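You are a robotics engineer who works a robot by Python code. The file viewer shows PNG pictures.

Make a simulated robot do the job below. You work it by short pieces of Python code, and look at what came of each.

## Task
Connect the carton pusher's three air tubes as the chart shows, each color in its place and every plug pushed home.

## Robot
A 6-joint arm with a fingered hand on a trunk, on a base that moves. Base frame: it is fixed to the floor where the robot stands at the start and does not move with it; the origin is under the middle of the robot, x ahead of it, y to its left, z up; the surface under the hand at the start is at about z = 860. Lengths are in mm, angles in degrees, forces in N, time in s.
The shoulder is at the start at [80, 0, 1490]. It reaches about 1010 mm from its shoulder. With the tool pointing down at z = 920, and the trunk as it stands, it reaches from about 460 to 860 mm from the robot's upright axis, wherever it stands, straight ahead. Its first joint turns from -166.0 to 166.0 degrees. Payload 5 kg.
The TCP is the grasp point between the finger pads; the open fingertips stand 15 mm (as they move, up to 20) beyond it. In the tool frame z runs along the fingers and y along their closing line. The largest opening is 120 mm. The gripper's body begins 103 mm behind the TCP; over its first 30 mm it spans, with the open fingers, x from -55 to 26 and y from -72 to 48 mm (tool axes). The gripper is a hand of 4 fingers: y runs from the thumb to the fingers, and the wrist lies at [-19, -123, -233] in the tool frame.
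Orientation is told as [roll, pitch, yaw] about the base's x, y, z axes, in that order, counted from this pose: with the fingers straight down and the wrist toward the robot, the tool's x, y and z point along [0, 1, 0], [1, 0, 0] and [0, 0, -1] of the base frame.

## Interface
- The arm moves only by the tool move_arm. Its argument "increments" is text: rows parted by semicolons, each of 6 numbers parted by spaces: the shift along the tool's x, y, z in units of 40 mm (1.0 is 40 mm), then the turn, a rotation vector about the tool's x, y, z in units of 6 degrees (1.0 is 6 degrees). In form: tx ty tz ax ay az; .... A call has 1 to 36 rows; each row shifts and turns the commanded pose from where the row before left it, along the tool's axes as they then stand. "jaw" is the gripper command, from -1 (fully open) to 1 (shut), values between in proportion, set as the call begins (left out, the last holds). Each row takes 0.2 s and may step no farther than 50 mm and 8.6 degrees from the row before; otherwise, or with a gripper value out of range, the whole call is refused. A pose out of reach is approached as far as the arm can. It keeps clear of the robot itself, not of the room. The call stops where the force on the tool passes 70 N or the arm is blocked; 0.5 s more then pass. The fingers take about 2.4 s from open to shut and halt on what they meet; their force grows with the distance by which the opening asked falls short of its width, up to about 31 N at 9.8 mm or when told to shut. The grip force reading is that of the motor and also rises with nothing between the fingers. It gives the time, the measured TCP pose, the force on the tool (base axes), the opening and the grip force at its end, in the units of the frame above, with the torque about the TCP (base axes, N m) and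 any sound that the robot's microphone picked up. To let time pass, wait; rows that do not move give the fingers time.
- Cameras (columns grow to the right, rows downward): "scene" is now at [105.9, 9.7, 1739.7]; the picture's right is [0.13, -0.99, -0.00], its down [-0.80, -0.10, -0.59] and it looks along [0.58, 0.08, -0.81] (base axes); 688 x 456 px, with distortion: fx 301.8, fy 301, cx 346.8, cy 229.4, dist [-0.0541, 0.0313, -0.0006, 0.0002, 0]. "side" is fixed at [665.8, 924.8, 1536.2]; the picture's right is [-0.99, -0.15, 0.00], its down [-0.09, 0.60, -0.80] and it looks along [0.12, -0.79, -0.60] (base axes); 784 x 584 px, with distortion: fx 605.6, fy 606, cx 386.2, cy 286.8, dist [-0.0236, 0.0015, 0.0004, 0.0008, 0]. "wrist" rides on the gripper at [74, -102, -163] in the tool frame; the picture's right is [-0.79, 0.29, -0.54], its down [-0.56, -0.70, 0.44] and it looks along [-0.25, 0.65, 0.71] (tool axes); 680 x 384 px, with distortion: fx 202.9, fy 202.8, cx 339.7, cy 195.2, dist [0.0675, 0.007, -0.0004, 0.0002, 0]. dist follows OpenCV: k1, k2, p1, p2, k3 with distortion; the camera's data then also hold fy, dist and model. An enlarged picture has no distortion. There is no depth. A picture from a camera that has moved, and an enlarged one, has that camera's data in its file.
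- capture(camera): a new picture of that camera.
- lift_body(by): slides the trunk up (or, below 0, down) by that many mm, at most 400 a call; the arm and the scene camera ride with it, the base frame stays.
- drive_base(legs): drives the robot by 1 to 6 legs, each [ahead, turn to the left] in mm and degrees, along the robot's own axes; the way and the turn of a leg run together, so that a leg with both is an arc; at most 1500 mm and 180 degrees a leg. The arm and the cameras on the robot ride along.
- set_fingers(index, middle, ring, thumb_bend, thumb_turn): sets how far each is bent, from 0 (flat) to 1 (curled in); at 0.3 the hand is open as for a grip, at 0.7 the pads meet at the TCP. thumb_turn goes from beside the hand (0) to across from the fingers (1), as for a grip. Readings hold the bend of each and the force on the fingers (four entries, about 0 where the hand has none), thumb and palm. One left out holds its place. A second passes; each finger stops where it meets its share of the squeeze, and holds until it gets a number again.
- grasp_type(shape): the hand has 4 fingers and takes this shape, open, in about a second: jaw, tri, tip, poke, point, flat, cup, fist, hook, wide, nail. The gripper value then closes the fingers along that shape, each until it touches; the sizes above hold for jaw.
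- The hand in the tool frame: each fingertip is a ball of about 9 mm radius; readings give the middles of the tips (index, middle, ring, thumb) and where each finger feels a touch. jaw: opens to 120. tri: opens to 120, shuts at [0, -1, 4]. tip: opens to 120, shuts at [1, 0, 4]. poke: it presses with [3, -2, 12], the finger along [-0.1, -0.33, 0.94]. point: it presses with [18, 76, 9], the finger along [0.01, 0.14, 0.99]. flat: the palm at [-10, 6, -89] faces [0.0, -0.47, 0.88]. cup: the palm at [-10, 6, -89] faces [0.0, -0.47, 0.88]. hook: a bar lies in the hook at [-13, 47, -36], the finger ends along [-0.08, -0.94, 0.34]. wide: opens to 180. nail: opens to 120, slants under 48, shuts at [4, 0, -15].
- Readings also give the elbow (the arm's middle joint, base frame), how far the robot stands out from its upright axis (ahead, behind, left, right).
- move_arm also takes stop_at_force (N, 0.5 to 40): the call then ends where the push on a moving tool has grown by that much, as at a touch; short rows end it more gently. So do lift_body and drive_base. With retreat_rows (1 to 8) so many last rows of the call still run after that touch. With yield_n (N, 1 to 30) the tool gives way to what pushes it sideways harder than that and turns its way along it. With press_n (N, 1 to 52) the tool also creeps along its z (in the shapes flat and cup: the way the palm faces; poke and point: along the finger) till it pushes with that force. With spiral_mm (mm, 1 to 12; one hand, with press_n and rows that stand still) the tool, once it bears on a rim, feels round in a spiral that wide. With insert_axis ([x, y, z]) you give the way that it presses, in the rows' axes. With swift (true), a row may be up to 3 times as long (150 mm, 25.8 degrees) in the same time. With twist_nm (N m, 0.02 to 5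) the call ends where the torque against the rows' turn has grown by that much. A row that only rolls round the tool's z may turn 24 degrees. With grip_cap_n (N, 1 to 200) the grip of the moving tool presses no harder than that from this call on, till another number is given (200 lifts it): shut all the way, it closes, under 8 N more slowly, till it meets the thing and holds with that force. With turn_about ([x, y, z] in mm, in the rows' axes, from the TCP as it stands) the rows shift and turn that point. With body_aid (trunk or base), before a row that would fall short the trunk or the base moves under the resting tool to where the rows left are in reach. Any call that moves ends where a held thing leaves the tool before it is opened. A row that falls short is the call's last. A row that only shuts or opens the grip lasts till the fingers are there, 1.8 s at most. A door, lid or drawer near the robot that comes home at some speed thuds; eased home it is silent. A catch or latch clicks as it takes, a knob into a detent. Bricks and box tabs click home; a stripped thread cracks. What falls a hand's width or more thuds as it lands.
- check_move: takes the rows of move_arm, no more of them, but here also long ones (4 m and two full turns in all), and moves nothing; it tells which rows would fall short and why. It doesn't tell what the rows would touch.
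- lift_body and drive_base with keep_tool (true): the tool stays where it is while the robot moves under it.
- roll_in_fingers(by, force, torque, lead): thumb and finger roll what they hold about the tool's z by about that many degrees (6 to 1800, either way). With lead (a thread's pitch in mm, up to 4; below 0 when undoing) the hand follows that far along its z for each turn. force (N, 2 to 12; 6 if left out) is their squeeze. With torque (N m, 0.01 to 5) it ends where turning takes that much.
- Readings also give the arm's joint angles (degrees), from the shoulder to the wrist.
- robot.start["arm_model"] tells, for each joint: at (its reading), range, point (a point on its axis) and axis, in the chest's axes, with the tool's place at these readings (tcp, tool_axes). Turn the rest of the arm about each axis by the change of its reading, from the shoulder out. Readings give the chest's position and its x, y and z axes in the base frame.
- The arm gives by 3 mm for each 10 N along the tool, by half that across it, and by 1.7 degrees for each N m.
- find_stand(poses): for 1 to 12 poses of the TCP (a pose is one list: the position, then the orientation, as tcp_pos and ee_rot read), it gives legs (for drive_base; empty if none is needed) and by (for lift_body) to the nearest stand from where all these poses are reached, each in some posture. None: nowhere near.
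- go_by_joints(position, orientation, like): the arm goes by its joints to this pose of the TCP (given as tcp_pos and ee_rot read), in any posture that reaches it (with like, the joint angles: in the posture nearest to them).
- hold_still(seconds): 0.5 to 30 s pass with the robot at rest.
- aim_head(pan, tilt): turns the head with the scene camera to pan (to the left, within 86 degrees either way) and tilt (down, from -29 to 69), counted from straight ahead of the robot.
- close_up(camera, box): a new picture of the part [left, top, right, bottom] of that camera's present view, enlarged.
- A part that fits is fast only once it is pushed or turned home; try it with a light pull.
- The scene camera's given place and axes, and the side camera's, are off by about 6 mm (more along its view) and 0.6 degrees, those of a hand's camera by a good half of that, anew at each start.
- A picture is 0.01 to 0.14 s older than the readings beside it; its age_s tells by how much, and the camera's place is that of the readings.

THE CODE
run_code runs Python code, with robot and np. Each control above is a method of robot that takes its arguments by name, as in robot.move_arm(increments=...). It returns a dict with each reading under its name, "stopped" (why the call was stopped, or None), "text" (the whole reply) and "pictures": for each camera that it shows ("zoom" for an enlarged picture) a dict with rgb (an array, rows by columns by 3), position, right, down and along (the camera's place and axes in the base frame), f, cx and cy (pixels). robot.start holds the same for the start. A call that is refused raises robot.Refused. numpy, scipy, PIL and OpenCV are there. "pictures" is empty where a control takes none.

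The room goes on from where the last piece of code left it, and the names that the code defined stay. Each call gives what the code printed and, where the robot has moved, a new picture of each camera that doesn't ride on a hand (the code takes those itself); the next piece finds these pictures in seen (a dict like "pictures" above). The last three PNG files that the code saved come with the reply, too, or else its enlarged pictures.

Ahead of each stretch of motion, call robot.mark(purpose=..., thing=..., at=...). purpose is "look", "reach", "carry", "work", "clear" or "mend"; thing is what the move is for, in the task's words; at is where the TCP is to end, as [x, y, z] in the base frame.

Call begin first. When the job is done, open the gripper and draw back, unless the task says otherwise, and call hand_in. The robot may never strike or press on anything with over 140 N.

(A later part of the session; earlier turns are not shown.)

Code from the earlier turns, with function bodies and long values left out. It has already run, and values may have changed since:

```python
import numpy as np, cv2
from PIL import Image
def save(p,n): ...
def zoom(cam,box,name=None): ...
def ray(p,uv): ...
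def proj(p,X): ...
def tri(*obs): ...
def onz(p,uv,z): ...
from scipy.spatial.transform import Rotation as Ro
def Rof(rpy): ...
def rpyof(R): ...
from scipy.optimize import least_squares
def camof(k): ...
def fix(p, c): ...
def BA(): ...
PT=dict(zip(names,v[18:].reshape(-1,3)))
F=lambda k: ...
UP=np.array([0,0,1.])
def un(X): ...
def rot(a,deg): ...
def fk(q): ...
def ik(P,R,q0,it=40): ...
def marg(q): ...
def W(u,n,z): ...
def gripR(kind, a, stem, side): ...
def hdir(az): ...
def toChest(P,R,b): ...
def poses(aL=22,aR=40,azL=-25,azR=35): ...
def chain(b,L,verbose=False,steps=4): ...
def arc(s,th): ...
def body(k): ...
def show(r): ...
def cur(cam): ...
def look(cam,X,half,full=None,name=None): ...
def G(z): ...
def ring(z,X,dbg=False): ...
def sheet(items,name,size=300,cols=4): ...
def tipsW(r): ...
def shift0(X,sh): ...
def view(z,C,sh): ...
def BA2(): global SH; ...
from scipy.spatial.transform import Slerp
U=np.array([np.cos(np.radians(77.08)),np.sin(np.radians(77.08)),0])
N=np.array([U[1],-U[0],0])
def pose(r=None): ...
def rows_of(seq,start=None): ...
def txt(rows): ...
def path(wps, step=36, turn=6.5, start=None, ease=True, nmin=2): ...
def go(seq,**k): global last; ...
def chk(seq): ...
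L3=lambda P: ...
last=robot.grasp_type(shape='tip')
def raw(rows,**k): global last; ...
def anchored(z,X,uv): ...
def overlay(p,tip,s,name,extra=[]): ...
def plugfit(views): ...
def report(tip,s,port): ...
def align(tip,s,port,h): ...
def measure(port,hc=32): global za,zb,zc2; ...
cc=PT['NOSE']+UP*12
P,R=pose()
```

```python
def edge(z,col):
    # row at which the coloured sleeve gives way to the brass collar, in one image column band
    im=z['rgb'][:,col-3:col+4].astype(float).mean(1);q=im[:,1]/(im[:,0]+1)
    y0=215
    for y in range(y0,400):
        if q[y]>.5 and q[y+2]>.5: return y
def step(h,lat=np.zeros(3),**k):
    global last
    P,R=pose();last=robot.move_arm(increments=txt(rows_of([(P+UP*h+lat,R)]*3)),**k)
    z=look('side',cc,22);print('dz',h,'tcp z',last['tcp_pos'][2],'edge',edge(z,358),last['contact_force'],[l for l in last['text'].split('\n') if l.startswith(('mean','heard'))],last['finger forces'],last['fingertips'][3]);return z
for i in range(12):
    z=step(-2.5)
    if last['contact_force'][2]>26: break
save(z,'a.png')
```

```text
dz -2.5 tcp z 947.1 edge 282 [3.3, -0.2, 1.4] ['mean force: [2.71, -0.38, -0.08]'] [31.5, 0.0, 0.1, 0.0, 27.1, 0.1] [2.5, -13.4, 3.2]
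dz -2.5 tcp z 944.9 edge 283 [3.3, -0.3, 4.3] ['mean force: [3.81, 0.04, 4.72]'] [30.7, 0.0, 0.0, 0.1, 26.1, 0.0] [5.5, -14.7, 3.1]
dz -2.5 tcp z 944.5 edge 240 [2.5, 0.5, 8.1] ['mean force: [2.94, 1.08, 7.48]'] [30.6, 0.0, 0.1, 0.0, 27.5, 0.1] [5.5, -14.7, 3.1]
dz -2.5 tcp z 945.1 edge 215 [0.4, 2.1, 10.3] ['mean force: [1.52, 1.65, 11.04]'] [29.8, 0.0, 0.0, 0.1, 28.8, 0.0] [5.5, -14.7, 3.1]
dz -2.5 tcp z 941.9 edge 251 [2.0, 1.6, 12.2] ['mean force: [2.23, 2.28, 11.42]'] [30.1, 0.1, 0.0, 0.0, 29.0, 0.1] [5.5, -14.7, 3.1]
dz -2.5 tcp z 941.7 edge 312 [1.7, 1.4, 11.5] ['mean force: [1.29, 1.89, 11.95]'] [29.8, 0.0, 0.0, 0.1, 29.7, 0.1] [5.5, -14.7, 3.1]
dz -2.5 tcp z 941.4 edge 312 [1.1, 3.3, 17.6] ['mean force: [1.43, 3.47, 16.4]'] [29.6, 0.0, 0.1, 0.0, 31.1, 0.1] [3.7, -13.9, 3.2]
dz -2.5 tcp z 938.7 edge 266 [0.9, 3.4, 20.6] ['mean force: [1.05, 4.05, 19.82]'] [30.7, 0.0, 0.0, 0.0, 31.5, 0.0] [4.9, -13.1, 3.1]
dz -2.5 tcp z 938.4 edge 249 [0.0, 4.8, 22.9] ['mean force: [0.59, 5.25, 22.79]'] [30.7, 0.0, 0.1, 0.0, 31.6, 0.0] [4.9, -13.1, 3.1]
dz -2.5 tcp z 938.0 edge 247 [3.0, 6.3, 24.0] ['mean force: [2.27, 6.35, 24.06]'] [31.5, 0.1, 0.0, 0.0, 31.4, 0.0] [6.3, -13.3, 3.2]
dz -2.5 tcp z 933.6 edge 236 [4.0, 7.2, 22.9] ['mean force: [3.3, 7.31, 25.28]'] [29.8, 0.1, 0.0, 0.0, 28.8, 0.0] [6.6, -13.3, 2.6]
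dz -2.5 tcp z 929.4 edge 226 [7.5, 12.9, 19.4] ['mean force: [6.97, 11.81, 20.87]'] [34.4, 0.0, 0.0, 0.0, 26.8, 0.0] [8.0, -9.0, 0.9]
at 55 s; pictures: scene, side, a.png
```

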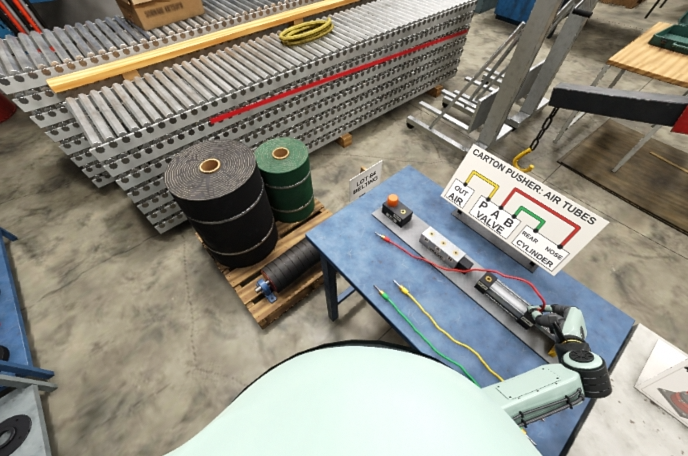

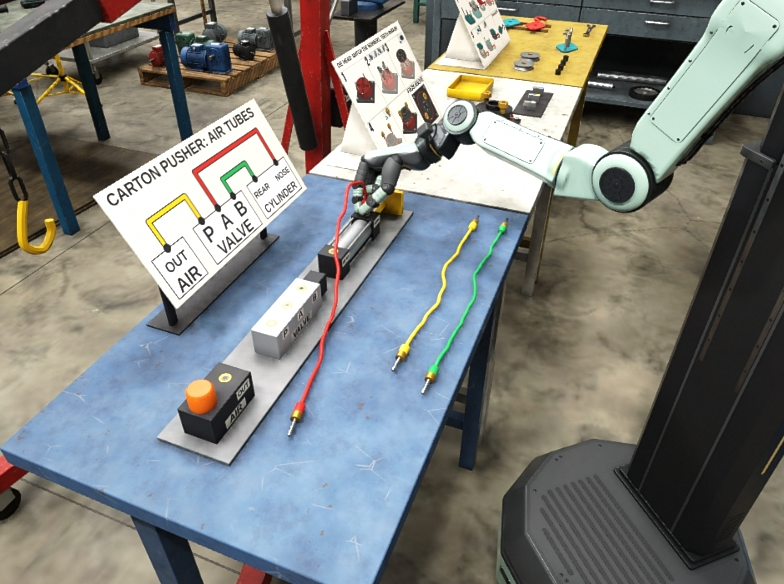

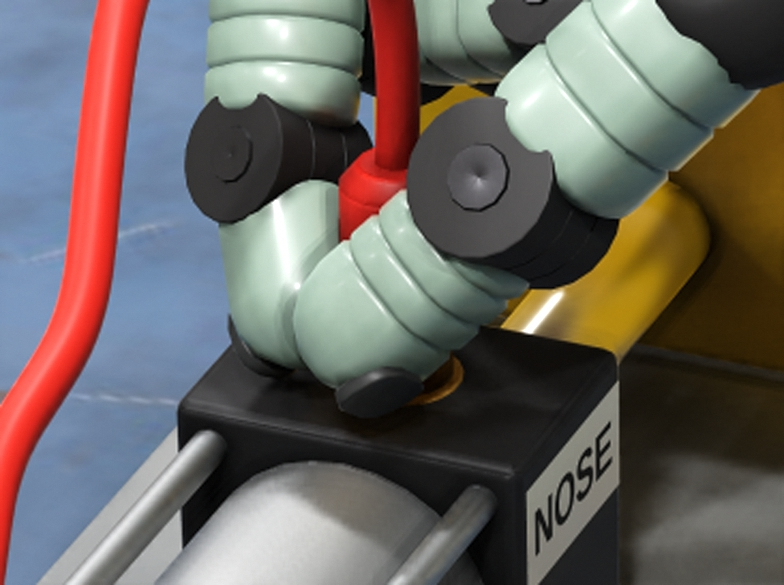

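```python
P,R=pose()
robot.mark(purpose='mend',thing="red tube's plug in NOSE",at=[872,-139,942])
raw(rows_of([(P+UP*h,R) for h in(5,10,14)]))
P,R=pose()
raw(rows_of([(P+UP*h,R) for h in(0,0,2,6,10,10)]),jaw=0.45)
zA=look('side',cc,22,name='a.png');zb=look('wrist',PT['NOSE']+UP*25,57,name='b.png');zc2=look('scene',PT['NOSE']+UP*25,20,name='c.png')
```

```text
stopped None | time 55.9 | tcp_pos [876.2, -130.7, 930.3] | ee_rot [37.8, 0.0, -32.8] | contact_force [9.1, 12.9, -0.1] | wrist_torque [-0.13, -0.15, -0.01] | finger_gap 7.5 | grip_force 31.3 | bend [0.71, 1.0, 1.0, 0.69, 0.99] | finger forces [24.8, 0.0, 0.0, 0.0, 23.3, 0.0] | fingertips [[2.9, 7.1, 2.6], [-11.3, -2.3, -70.2], [-33.4, -5.0, -78.0], [6.9, -5.2, 1.0]] | joint angles [64.9, 15.5, 0.0, 80.1, 37.9, -59.9, 0.4] | 
['touch: [[0.9, 3.4, -1.5], -, -, [3.9, -3.3, -6.9]]', "joints allow a turn about the tool's z of: [130.0, -70.0]"]
stopped None | time 59.5 | tcp_pos [871.5, -137.1, 942.4] | ee_rot [37.8, 0.0, -32.8] | contact_force [0.0, -0.1, 0.1] | wrist_torque [-0.01, 0.01, -0.05] | finger_gap 33.1 | grip_force 0.1 | bend [0.58, 0.93, 0.95, 0.6, 1.0] | finger forces [0.0, 0.0, 0.0, 0.0, 0.0, 0.0] | fingertips [[1.0, 26.4, 4.8], [-11.2, -5.3, -55.7], [-32.4, -8.2, -64.9], [-0.7, -27.2, 3.1]] | joint angles [65.4, 15.7, 0.0, 81.7, 37.5, -61.7, 1.1] | 
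["joints allow a turn about the tool's z of: [130.0, -70.0]"]
at 60 s; pictures: scene, side, a.png, b.png, c.png
```

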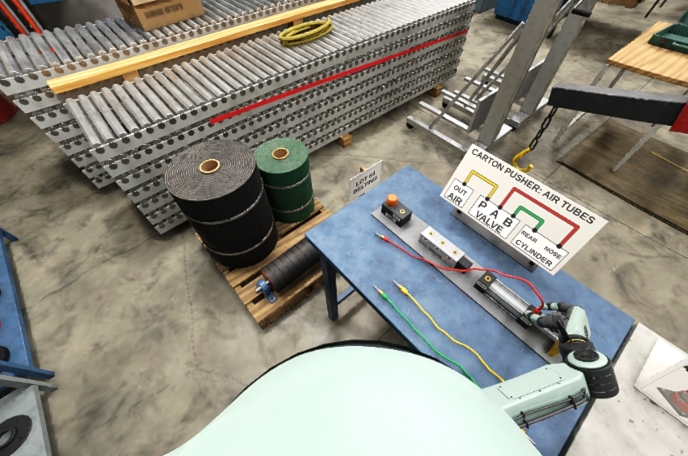

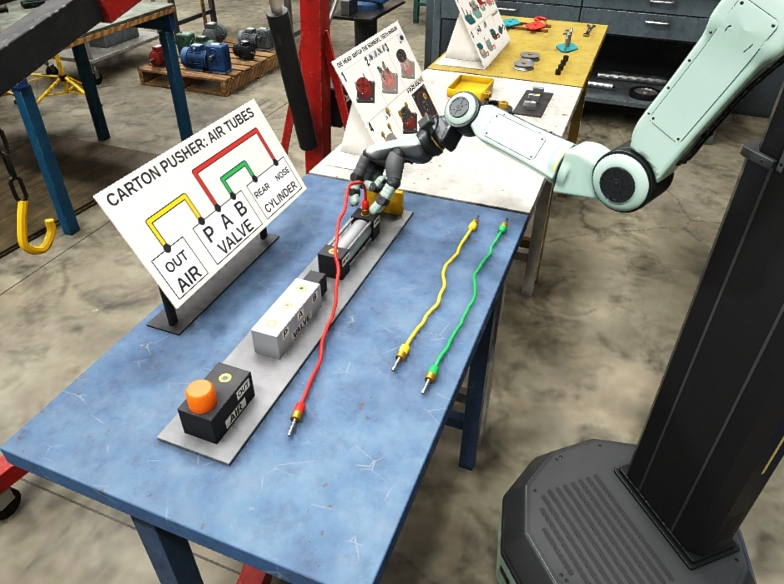

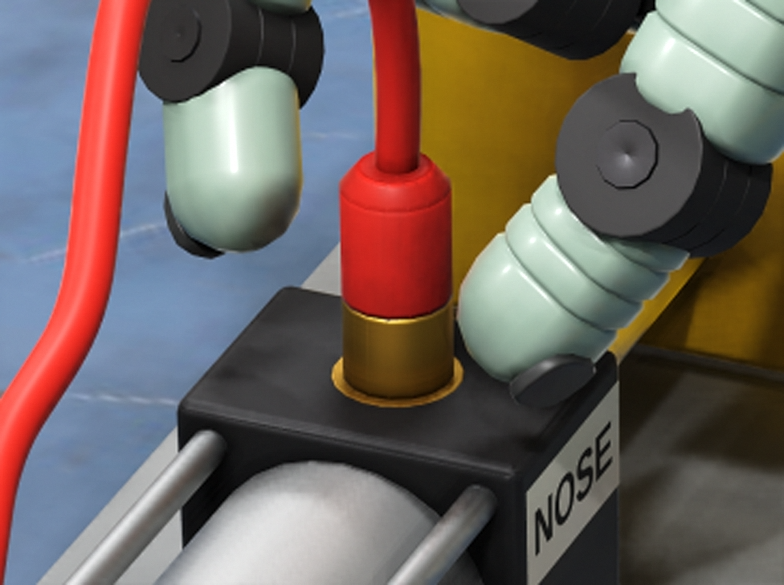

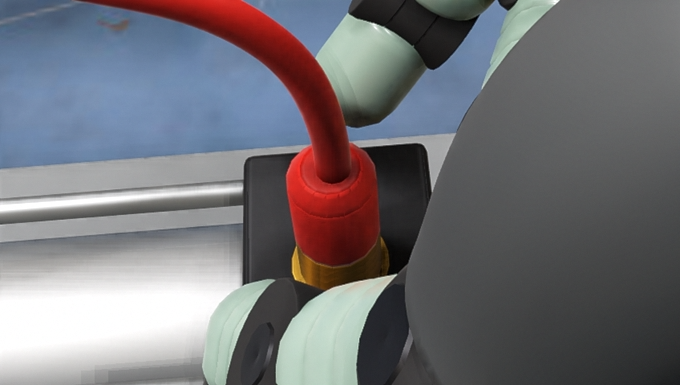

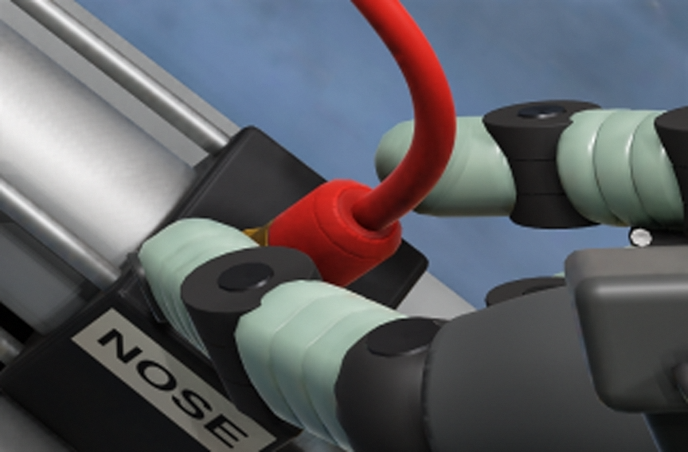

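```python
P,R=pose()
bk,e=tri((G(zA),(398,168)),(G(zc2),(369,214)),(G(zb),(331,169)));print(bk-PT['NOSE'],e)
print('wrist px of port axis at back',proj(G(zb),PT['NOSE']+UP*30),'index',proj(G(zb),tipsW(last)[0]))
d=R.T@(PT['NOSE']+UP*19-P);print(d)
sh=R@(d-np.array([1.6,-0.5,4.6]));print('shift',sh@U,sh@N,sh[2])
```

```text
[-0.36  0.13 31.62] [0.6, 0.7, 1.0]
wrist px of port axis at back [336.17 176.63] index [360.48  87.52]
[-2.76  1.47  3.7 ]
shift -4.4242046407732625 0.493705128745557 -1.9585174750328833
at 60 s; pictures: none, as the robot has not moved
```

```python
P2=P-U*3.8+N*.5-UP*1.5
raw(rows_of([(P+(P2-P)*f,R) for f in(.5,1)]))
raw([np.zeros(6)],jaw=1,grip_cap_n=25)
def edge(z,col=372):
    im=z['rgb'][:,col-3:col+4].astype(float).mean(1);q=im[:,1]/(im[:,0]+1)
    for y in range(400,150,-1):
        if (q[y-12:y]<.42).all(): return y
robot.mark(purpose='work',thing="light pull on the red plug in NOSE",at=L3(P2+UP*5))
zz=[]
for i in range(7):
    z=step(1.5);zz.append(z)
    if edge(z) and edge(z)<295 or last['contact_force'][2]<-7: break
sheet([(z,(395,300),150,[]) for z in zz],'a.png',300,4)
```

```text
stopped None | time 60.3 | tcp_pos [871.5, -142.5, 940.0] | ee_rot [37.9, 0.1, -32.9] | contact_force [0.3, -1.0, -0.4] | wrist_torque [-0.01, 0.03, -0.03] | finger_gap 33.1 | grip_force 0.1 | bend [0.58, 0.93, 0.95, 0.6, 1.0] | finger forces [0.1, 0.1, 0.0, 0.0, 0.1, 0.1] | fingertips [[1.0, 26.4, 4.8], [-11.2, -5.3, -55.7], [-32.4, -8.2, -64.9], [-0.7, -27.2, 3.1]] | joint angles [65.9, 16.1, 0.0, 80.8, 38.0, -61.6, 0.4] | 
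["joints allow a turn about the tool's z of: [130.0, -70.0]"]
stopped None | time 62.2 | tcp_pos [871.1, -142.4, 939.5] | ee_rot [37.8, 0.1, -32.8] | contact_force [-0.1, -0.4, 0.0] | wrist_torque [0.03, 0.0, -0.01] | finger_gap 10.0 | grip_force 25.0 | bend [0.69, 0.97, 0.99, 0.65, 1.0] | finger forces [21.1, 0.1, 0.1, 0.0, 21.7, 0.0] | fingertips [[3.4, 10.2, 4.7], [-11.3, -5.2, -62.9], [-33.2, -8.9, -72.0], [0.0, -16.6, 3.0]] | joint angles [65.9, 16.1, 0.0, 80.8, 37.8, -61.6, 0.5] | 
['mean force: [-0.17, 0.03, -0.04]', 'touch: [[2.8, 5.6, 4.5], -, -, [0.4, -9.2, 4.0]]', "joints allow a turn about the tool's z of: [130.0, -70.0]"]
dz 1.5 tcp z 939.8 edge 316 [-1.9, -0.4, -3.6] ['mean force: [-1.33, 0.53, -2.13]'] [20.5, 0.0, 0.1, 0.0, 21.7, 0.0] [0.0, -16.6, 3.0]
dz 1.5 tcp z 940.0 edge 316 [-2.0, -1.3, -5.6] ['mean force: [-2.51, -1.09, -5.84]'] [20.5, 0.0, 0.0, 0.0, 22.2, 0.0] [0.0, -16.6, 3.0]
dz 1.5 tcp z 940.4 edge 316 [-2.8, -1.6, -9.6] ['mean force: [-1.98, -0.44, -9.26]'] [20.8, 0.0, 0.0, 0.1, 22.2, 0.0] [-0.4, -16.6, 2.1]
at 65 s; pictures: scene, side, a.png
```

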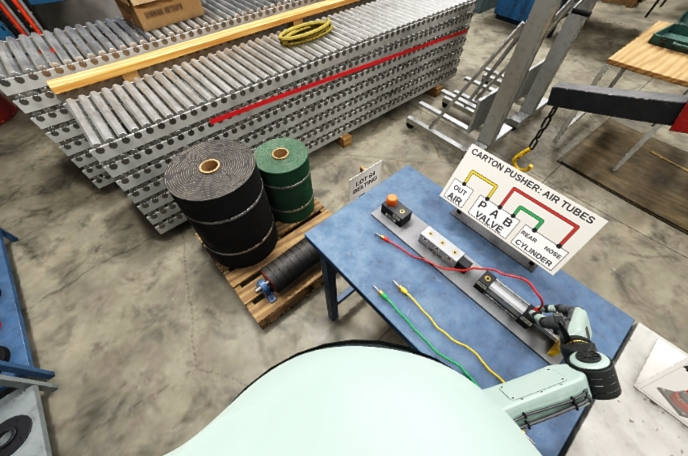

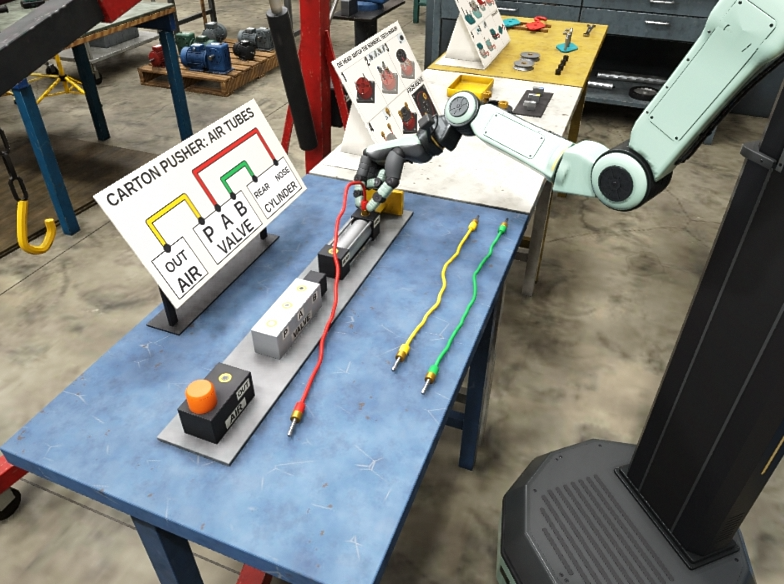

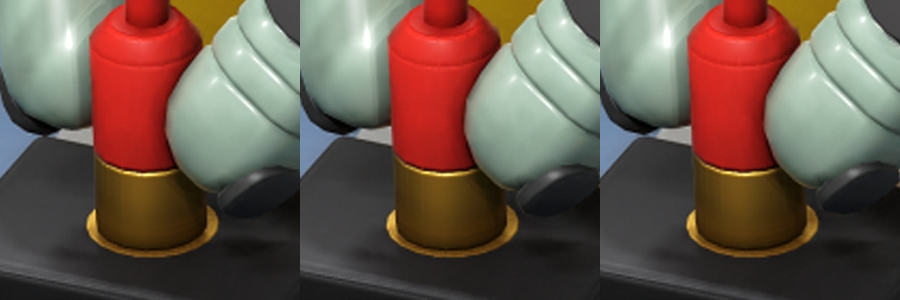

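```python
X=onz(fix(cur('side'),'side'),(295,420),868.5);print(un(X))
za=look('side',X,36,name='a.png');zc2=look('scene',X,24,name='c.png')
```

```text
[ 174.77 -105.39  868.5 ]
at 65 s; pictures: a.png, c.png
```

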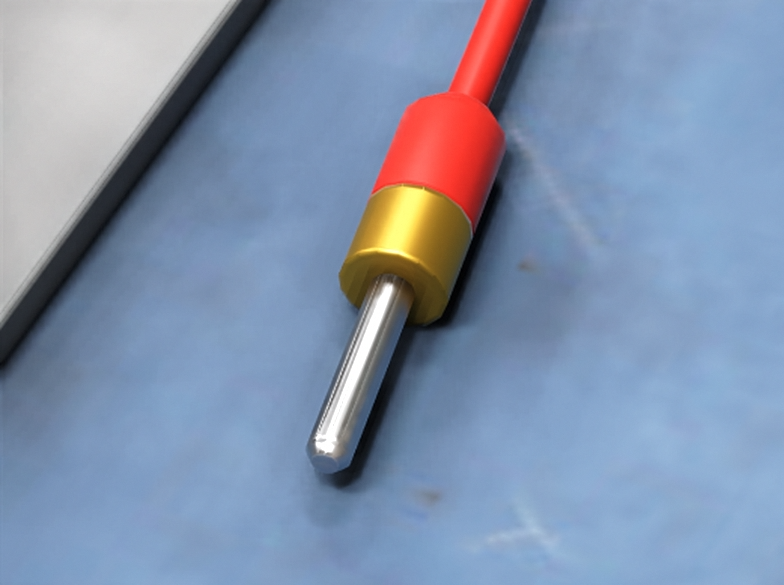

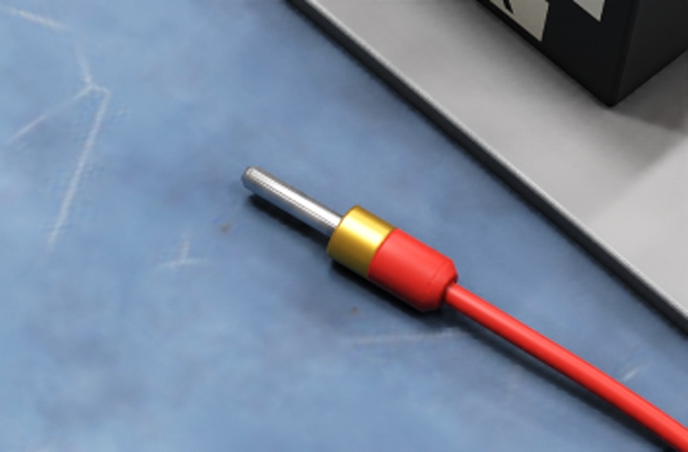

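```python
def lying(views,z0=868.2):
    def res(v):
        s=np.array([np.cos(v[2]),np.sin(v[2]),0]);t=np.array([v[0],v[1],z0]);r=[]
        for p,d in views:
            for k,uv in d.items(): r+=list((proj(p,t-k*s)-uv)*((t-p['position'])@p['along'])/p['f'])
        return r
    p,d=views[0];ks=sorted(d);a=onz(p,d[ks[0]],z0);b=onz(p,d[ks[-1]],z0)
    s=least_squares(res,[a[0],a[1],np.arctan2(*(a-b)[[1,0]])]);print('res',s.fun.round(1));v=s.x
    return np.array([v[0],v[1],z0]),np.array([np.cos(v[2]),np.sin(v[2]),0])
print(tri((G(za),(327,463)),(G(zc2),(246,175))),tri((G(za),(466,112)),(G(zc2),(449,292))))
tipL,sL=lying([(G(za),{0:(327,463),59.5:(466,112)}),(G(zc2),{0:(246,175),59.5:(449,292)})]);print(un(tipL),sL@U,sL@N)
aL=40
c=tipL-46*sL;Rg=gripR('L',aL,sL,-UP);Pg=c-Rg@np.array([1.6,-1,4.0])
P,R=pose()
robot.mark(purpose='clear',thing="red tube's plug in NOSE",at=L3(W(-345,-8,975)))
raw(rows_of([(P-UP*h,R) for h in(2,3.6)]))
raw([np.zeros(6)]*2,jaw=0.33)
P,R=pose();sl=Slerp([0,1],Ro.from_matrix([R,Rg]))
robot.mark(purpose='reach',thing="red tube's left plug",at=L3(Pg))
seq=path([(W(-350,-10,980),R),(W(-335,-55,1035),sl(.15).as_matrix()),(W(-130,-115,1030),sl(.6).as_matrix()),(Pg+UP*70-U*30,Rg),(Pg+UP*24,Rg)],step=42);chk(seq)
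go(seq)
zb=look('wrist',c,57,name='b.png');zc2=look('scene',c+UP*10,40,name='c.png');za=look('side',c+UP*10,65,name='a.png')
for z in(za,zb,zc2): print([proj(G(z),t) for t in (tipsW(last)[0],tipsW(last)[3],tipL,tipL-59.5*sL)])
```

```text
(array([882.89, 401.44, 868.23]), [0.2, 0.2]) (array([881.01, 340.78, 869.36]), [0.5, 0.5])
res [ 0.  -0.6 -0.8  0.8  0.5  0.5 -0.6  0.4]
[ 202.25 -110.89  868.2 ] 0.9797090397125239 -0.2004250421119184
stopped None | time 65.1 | tcp_pos [872.6, -141.6, 940.3] | ee_rot [37.8, 0.1, -32.9] | contact_force [-2.5, -1.7, 0.3] | wrist_torque [0.03, 0.01, 0.03] | finger_gap 9.3 | grip_force 25.1 | bend [0.68, 1.0, 1.0, 0.65, 1.0] | finger forces [20.8, 0.0, 0.0, 0.0, 22.7, 0.1] | fingertips [[2.4, 10.6, 5.4], [-11.4, -3.3, -69.5], [-32.9, -4.4, -77.1], [0.5, -15.8, 2.5]] | joint angles [65.7, 16.1, 0.0, 81.1, 37.8, -61.7, 0.6] | 
['touch: [[1.7, 5.3, 4.4], -, -, [-0.3, -9.5, 3.4]]', "joints allow a turn about the tool's z of: [130.0, -70.0]"]
stopped None | time 67.0 | tcp_pos [872.2, -141.2, 940.4] | ee_rot [37.8, 0.2, -32.8] | contact_force [-0.1, 0.8, -0.2] | wrist_torque [-0.01, 0.01, 0.03] | finger_gap 41.7 | grip_force 0.2 | bend [0.56, 0.93, 0.95, 0.57, 1.0] | finger forces [0.1, 0.1, 0.0, 0.1, 0.0, 0.1] | fingertips [[-0.4, 29.7, 5.4], [-12.0, -5.2, -56.0], [-32.7, -7.5, -65.9], [0.0, -30.0, 4.0]] | joint angles [65.8, 16.0, 0.0, 81.1, 37.8, -61.6, 0.6] | 
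['mean force: [-0.57, -0.28, -1.44]', "joints allow a turn about the tool's z of: [130.0, -70.0]"]
18 every row is in reach
fingertips at the last pose, as now bent (base frame): [[911.0, 352.0, 891.0], [876.0, 305.0, 931.0], [873.0, 282.0, 924.0], [852.0, 353.0, 892.0]]
err [ 0.88 -0.25  0.86] [ 0.1  -0.1  -0.14]
stopped None | time 71.2 | tcp_pos [883.6, 350.7, 895.1] | ee_rot [40.1, -0.1, -1.5] | contact_force [-0.6, -0.2, -0.5] | wrist_torque [-0.02, -0.03, 0.0] | finger_gap 41.2 | grip_force 0.1 | bend [0.56, 0.93, 0.95, 0.57, 1.0] | finger forces [0.0, 0.0, 0.1, 0.1, 0.0, 0.0] | fingertips [[-0.4, 29.7, 5.4], [-12.0, -5.2, -56.0], [-33.0, -8.4, -65.0], [0.0, -30.0, 4.0]] | joint angles [16.4, 13.2, 0.0, 76.2, 31.0, -44.8, 13.8] | 
["joints allow a turn about the tool's z of: [120.0, -70.0]"]
[array([262.59, 235.71]), array([503.1 , 264.28]), array([338.34, 468.49]), array([412.09, 279.17])]
[array([380.88, -11.62]), array([276.23, 281.23]), array([114.68, 145.56]), array([409.58, 211.79])]
[array([385.03, 157.38]), array([307.01, 251.81]), array([243.82, 183.38]), array([363.69, 253.88])]
at 71 s; pictures: scene, side, b.png, c.png, a.png
```

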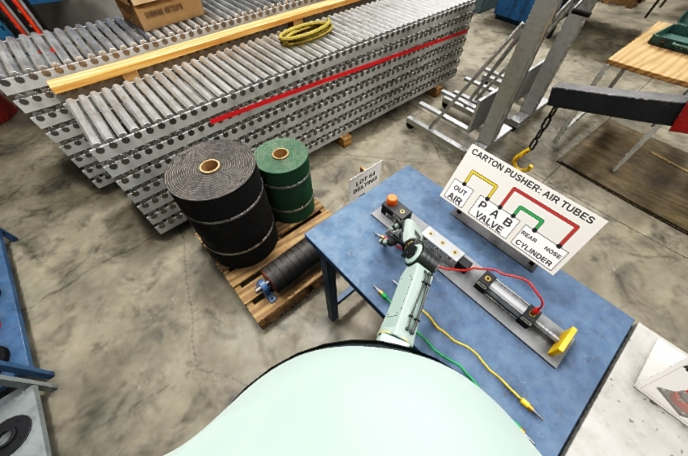

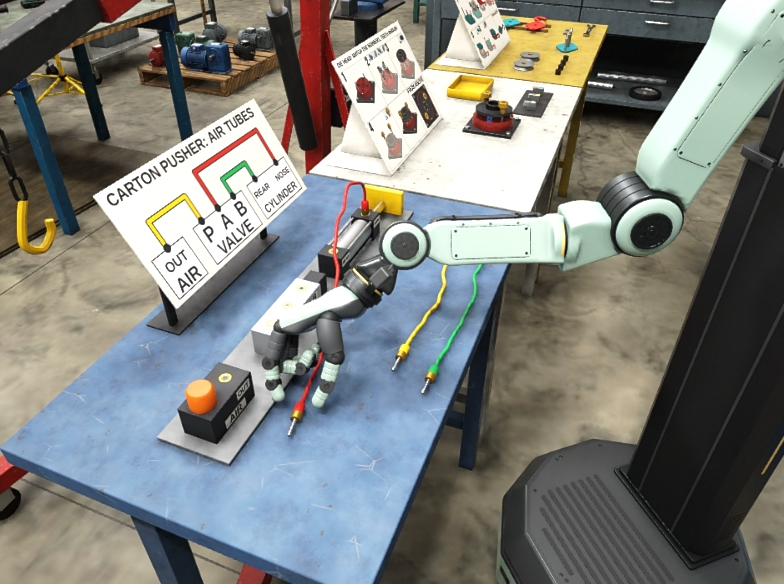

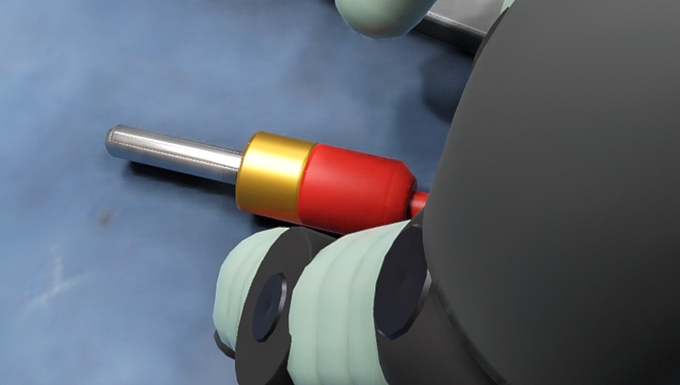

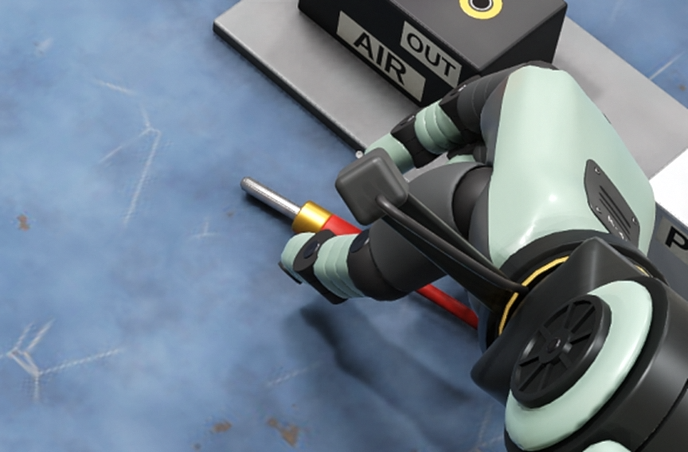

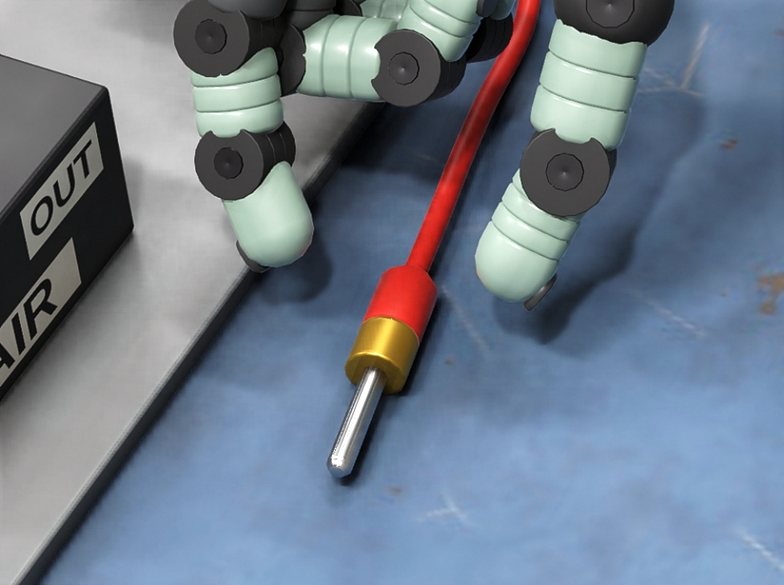

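```python
Pg2=Pg+Rg[:,1]*1.7
go([(Pg2+UP*h,Rg) for h in(19,13,8.5,6.5,5,4,3,2,1,0,-1,-2)],stop_at_force=3,jaw=0.47)
print([t for t in tipsW(last)])
P,R=pose();dn=[float(x) for x in (R.T@-UP)]
raw([np.zeros(6)]*5,jaw=1,press_n=8,insert_axis=dn,grip_cap_n=16)
print([t for t in tipsW(last)])
zb=look('wrist',c,57,name='b.png');za=look('side',c+UP*10,40,name='a.png')
```

```text
err [-1.72  0.09  7.96] [0.   0.   0.36]
stopped stopped in row 8: the force on the tool changed by as much as was asked; the commanded pose now lies on the row's line, as far along as the tool got | time 73.4 | tcp_pos [882.7, 351.0, 876.2] | ee_rot [40.0, 0.0, -1.0] | contact_force [-0.5, -0.6, 0.6] | wrist_torque [0.01, -0.04, 0.0] | finger_gap 31.8 | grip_force 0.0 | bend [0.59, 0.93, 0.95, 0.6, 1.0] | finger forces [0.0, 0.0, 0.0, 0.1, 0.6, 0.0] | fingertips [[0.9, 25.3, 4.3], [-11.3, -5.1, -55.3], [-34.2, -9.3, -65.4], [1.2, -26.2, 3.7]] | joint angles [16.6, 14.0, 0.0, 71.9, 33.5, -42.2, 10.3] | 
['touch: [-, -, -, [-7.1, -27.8, 14.7]]', "joints allow a turn about the tool's z of: [110.0, -60.0]", "stopped in row 8: the force on the tool changed by as much as was asked; the commanded pose now lies on the row's line, as far along as the tool got"]
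[array([908.06, 354.01, 873.48]), array([876.83, 306.89, 911.3 ]), array([872.21, 282.94, 904.32]), array([856.56, 354.75, 874.14])]
stopped None | time 76.1 | tcp_pos [885.4, 350.7, 874.6] | ee_rot [40.3, -0.2, -1.0] | contact_force [-1.3, -0.7, 7.4] | wrist_torque [0.03, 0.04, 0.0] | finger_gap 10.2 | grip_force 16.0 | bend [0.68, 1.0, 1.0, 0.67, 1.0] | finger forces [13.7, 0.0, 0.1, 0.0, 17.5, 0.0] | fingertips [[2.2, 11.6, 4.1], [-10.4, -3.1, -69.1], [-33.3, -5.4, -76.7], [1.9, -14.1, 2.8]] | joint angles [16.6, 14.2, 0.0, 71.3, 34.0, -41.7, 9.8] | 
['mean force: [-0.95, -0.47, 7.84]', 'touch: [[1.2, 5.4, 5.9], -, -, [-0.9, -9.0, 5.8]]', "joints allow a turn about the tool's z of: [110.0, -60.0]"]
[array([897.08, 354.83, 872.94]), array([881.22, 298.14, 920.56]), array([878.56, 275.8 , 911.54]), array([871.36, 354.21, 873.64])]
at 76 s; pictures: scene, side, b.png, a.png
```

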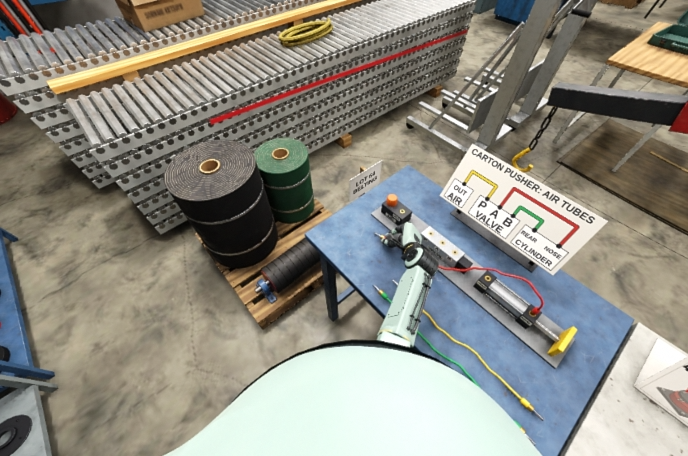

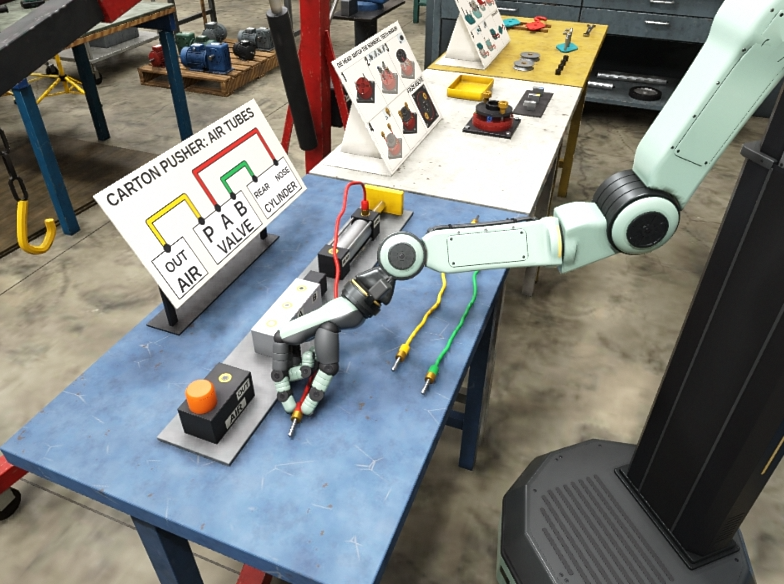

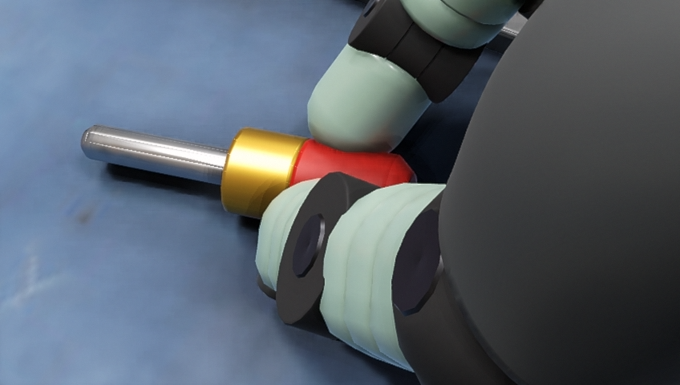

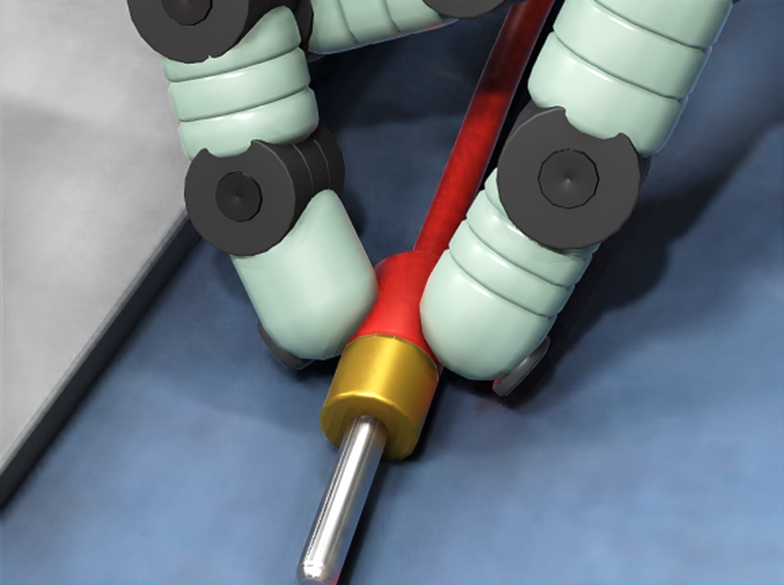

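```python
P,R=pose()
robot.mark(purpose='carry',thing="red tube's left plug to A",at=L3(PT['A']+UP*62))
raw(rows_of([(P+UP*h-U*h*.15,R) for h in(4,10,20,34,48,58)]))
P,R=pose();cc=P+R@np.array([8,0,14])
zb=look('wrist',cc,57,name='b.png');za=look('side',cc,45,name='a.png')
```

```text
stopped None | time 77.8 | tcp_pos [881.1, 340.8, 928.5] | ee_rot [40.0, -0.1, -1.0] | contact_force [0.5, 0.9, -0.5] | wrist_torque [-0.03, 0.03, 0.01] | finger_gap 7.6 | grip_force 6.7 | bend [0.67, 1.0, 1.0, 0.67, 1.0] | finger forces [5.4, 0.0, 0.0, 0.0, 5.4, 0.0] | fingertips [[1.9, 12.2, 5.8], [-10.8, -2.5, -69.7], [-32.6, -5.0, -79.6], [-0.3, -14.1, 2.8]] | joint angles [17.6, 12.6, 0.0, 82.7, 29.6, -50.7, 15.9] | 
['touch: [[-0.6, 6.2, 7.3], -, -, [-0.9, -6.2, 6.7]]', "joints allow a turn about the tool's z of: [130.0, -80.0]"]
at 78 s; pictures: scene, side, b.png, a.png
```

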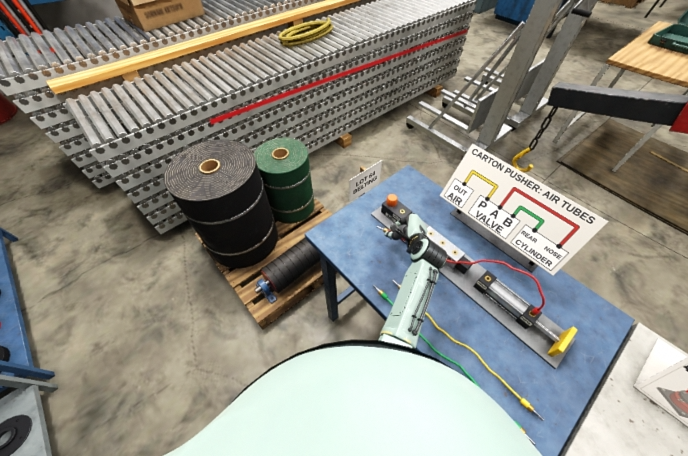

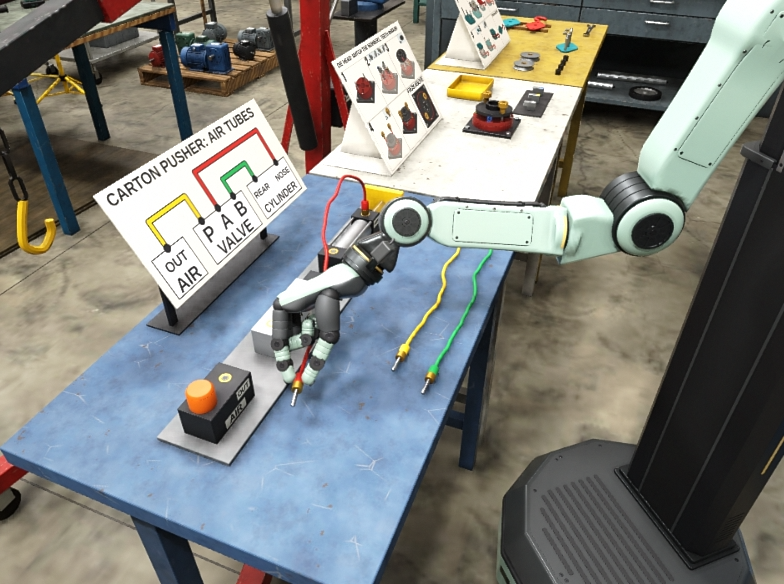

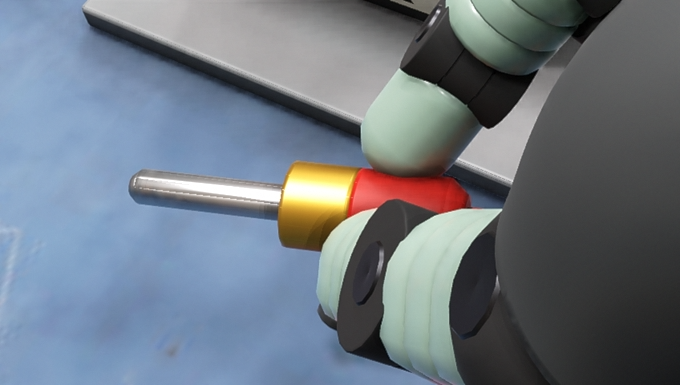

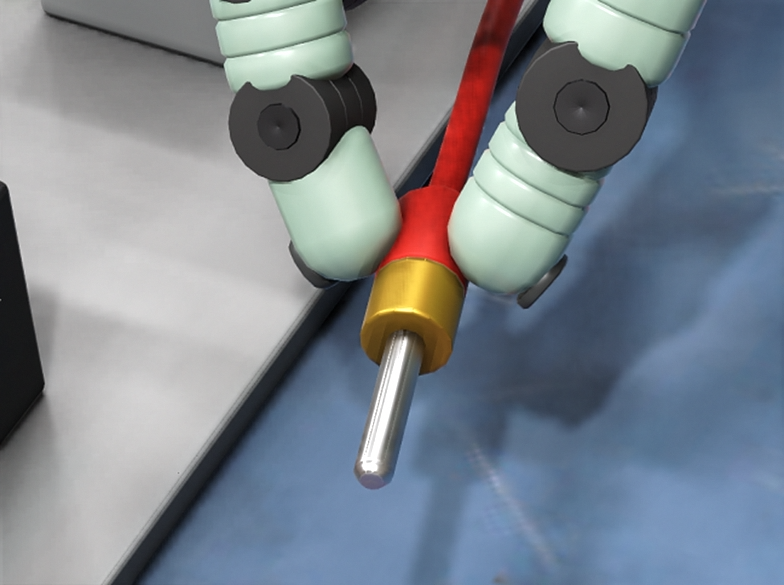

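```python
T=tipsW(last)
pa=G(za);pb=G(zb)
print(proj(pa,T[0]),proj(pa,T[3]),proj(pb,T[0]))
ti,e=tri((pa,(346,226)),(pb,(411,128)));print(ti-T[0],e)
tip,s_=plugfit([(pa,{0:(373,478),30:(406,343)}),(pb,{0:(130,186),30:(291,204),59.5:(468,222)})]);report(tip,s_,'A')
P,R=pose()
o,d=ray(pa,(502,241));th=o+d*((T[3]+ti-T[0]-o)@d)
mid=(ti+th)/2;v=mid-tip;al=v@s_;off=v-al*s_;print('along',-al,'offset',R.T@off,np.linalg.norm(off),'tips apart',np.linalg.norm(ti-th))
overlay(pa,tip,s_,'a.png');overlay(pb,tip,s_,'b.png')
```

```text
[339.76 232.03] [501.42 232.82] [410.86 138.  ]
[-0.46 -0.04  2.17] [0.9, 0.9]
fit residuals mm [-0.2 -0.3 -0.8 -0.4 -0.   0.5  0.6  0.3 -1.   0.2]
tip-port u,n,z [ 192.84 -117.      2.93] lean u,n deg [ 53.75 -19.7 ] tool tip [35.54 -7.18 38.59] tool axis [ 0.78 -0.14  0.61]
along 47.77567139893131 offset [ 4.18 -1.14 -5.67] 7.13754696451151 tips apart 26.58161924512835
at 78 s; pictures: a.png, b.png
```

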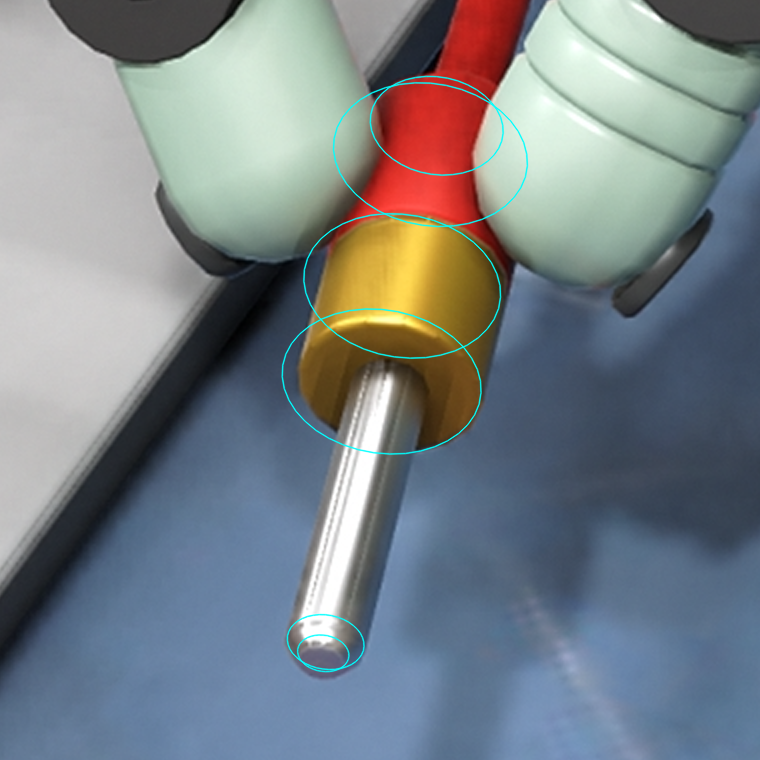

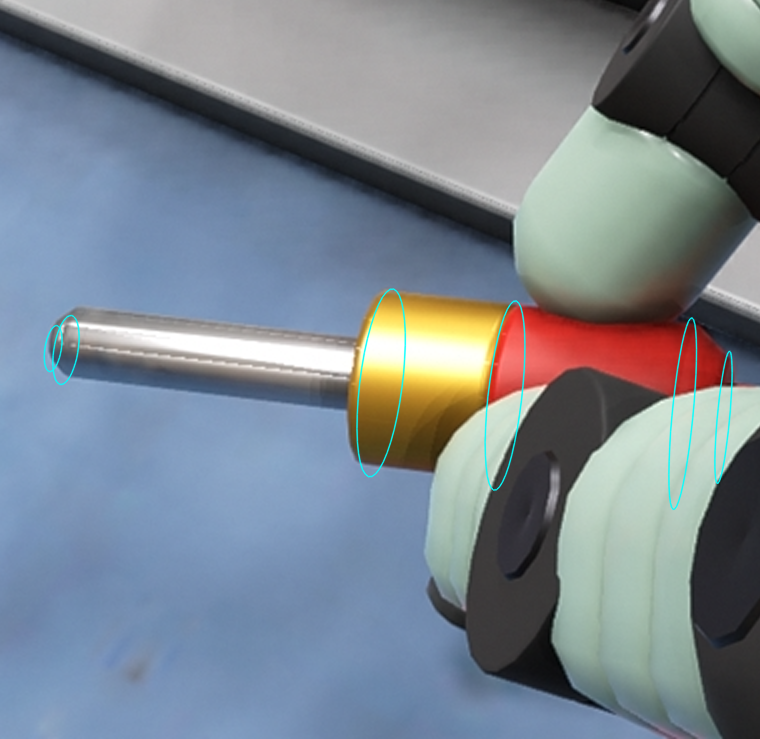

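```python
zb0=zb
last=robot.hold_still(seconds=2);show(last)
zb=look('wrist',cc,57)
Image.fromarray(np.vstack([zb0['rgb'][80:300],zb['rgb'][80:300]])).save('b.png');print(zb0['cx'],zb['cx'],zb0['cy'],zb['cy'])
```

```text
stopped None | time 80.0 | tcp_pos [881.2, 340.8, 928.4] | ee_rot [39.9, -0.1, -1.0] | contact_force [0.4, -0.8, -0.4] | wrist_torque [0.01, -0.02, -0.05] | finger_gap 7.3 | grip_force 7.4 | bend [0.67, 1.0, 1.0, 0.67, 1.0] | finger forces [5.2, 0.0, 0.0, 0.0, 5.2, 0.0] | fingertips [[1.9, 12.2, 5.8], [-10.8, -2.5, -69.7], [-33.2, -5.1, -78.1], [-0.3, -14.1, 2.8]] | joint angles [17.6, 12.6, 0.0, 82.7, 29.7, -50.7, 15.8] | 
438.7 438.7 -74.4 -74.4
at 80 s; pictures: scene, side, b.png
```

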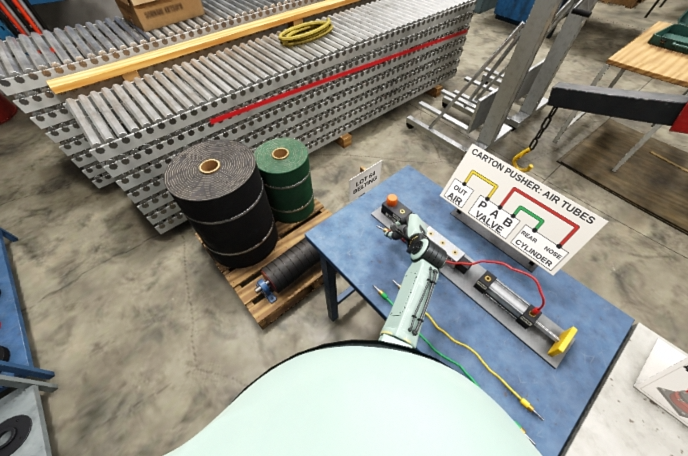

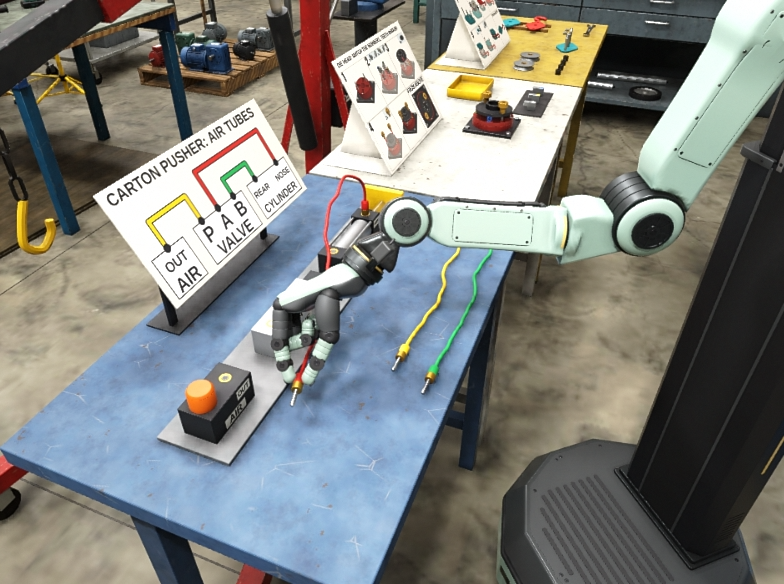

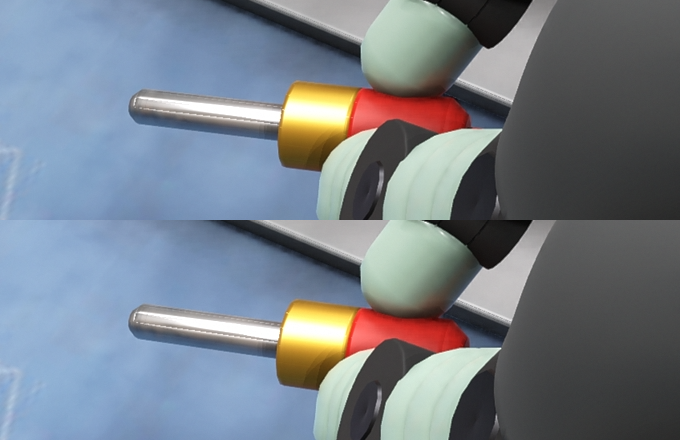

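```python
def upright(kind,az,axis_t):
    # tool orientation that sets the held axis (tool frame) straight down, fingers toward az
    a=np.degrees(np.arctan2(axis_t[2],abs(axis_t[0])));R=gripR(kind,a,-UP,hdir(az));s=R@axis_t
    ax=np.cross(s,-UP);return rot(ax,np.degrees(np.arcsin(np.linalg.norm(ax))))@R if np.linalg.norm(ax)>1e-6 else R
def carry(wps,Ri,ct,**k):
    P,R=pose();sl=Slerp([0,1],Ro.from_matrix([R,Ri]));out=[]
    for X,f in wps:
        Rf=sl(f).as_matrix();out.append((X-Rf@ct,Rf))
    return path(out,**k)
P,R=pose();axis_t=R.T@s_;tip_t=R.T@(tip-P);ct=tip_t-47*axis_t
Ri=upright('L',-60,axis_t)
seq=carry([(W(135,-65,1015),.2),(W(105,50,1050),.5),(W(50,82,1015),.8),(W(15,45,990),.95),(PT['A']+UP*(47+17),1)],Ri,ct,step=28,turn=6)
chk(seq)
for p,r_ in seq:
    t=un(p+r_@tip_t);k=[un(p+r_@np.array(x)) for x in[(0,57,-45),(-40,50,-50),(0,30,5),(-20,45,-105)]]
    print(t.round(),'chart gap',round(min(121+.55*(x[2]-964)-x[1] for x in k)),'span',round(np.linalg.norm(p+r_@ct-PT['NOSE']-UP*30)))
```

```text
19 every row is in reach
fingertips at the last pose, as now bent (base frame): [[955.0, 189.0, 984.0], [920.0, 232.0, 1038.0], [916.0, 223.0, 1060.0], [930.0, 182.0, 983.0]]
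[ 192. -116.  932.] chart gap 152 span 483
[ 189. -111.  953.] chart gap 164 span 480
[ 185. -102.  977.] chart gap 174 span 476
[180. -90. 995.] chart gap 179 span 472
[ 175.  -75. 1004.] chart gap 177 span 467
[ 168.  -51. 1011.] chart gap 163 span 462
[ 161.  -20. 1016.] chart gap 143 span 457
[ 152.   11. 1019.] chart gap 118 span 453
[ 140.   33. 1018.] chart gap 99 span 447
[ 127.   44. 1014.] chart gap 89 span 438
[ 112.   54. 1005.] chart gap 78 span 427
[ 96.  63. 994.] chart gap 67 span 414
[ 80.  70. 982.] chart gap 56 span 402
[ 64.  76. 971.] chart gap 47 span 390
[ 44.  70. 958.] chart gap 49 span 372
[ 24.  50. 946.] chart gap 64 span 351
[ 11.  29. 940.] chart gap 83 span 338
[  3.  10. 937.] chart gap 102 span 330
[  0.   0. 936.] chart gap 111 span 327
at 80 s; pictures: scene, side
```

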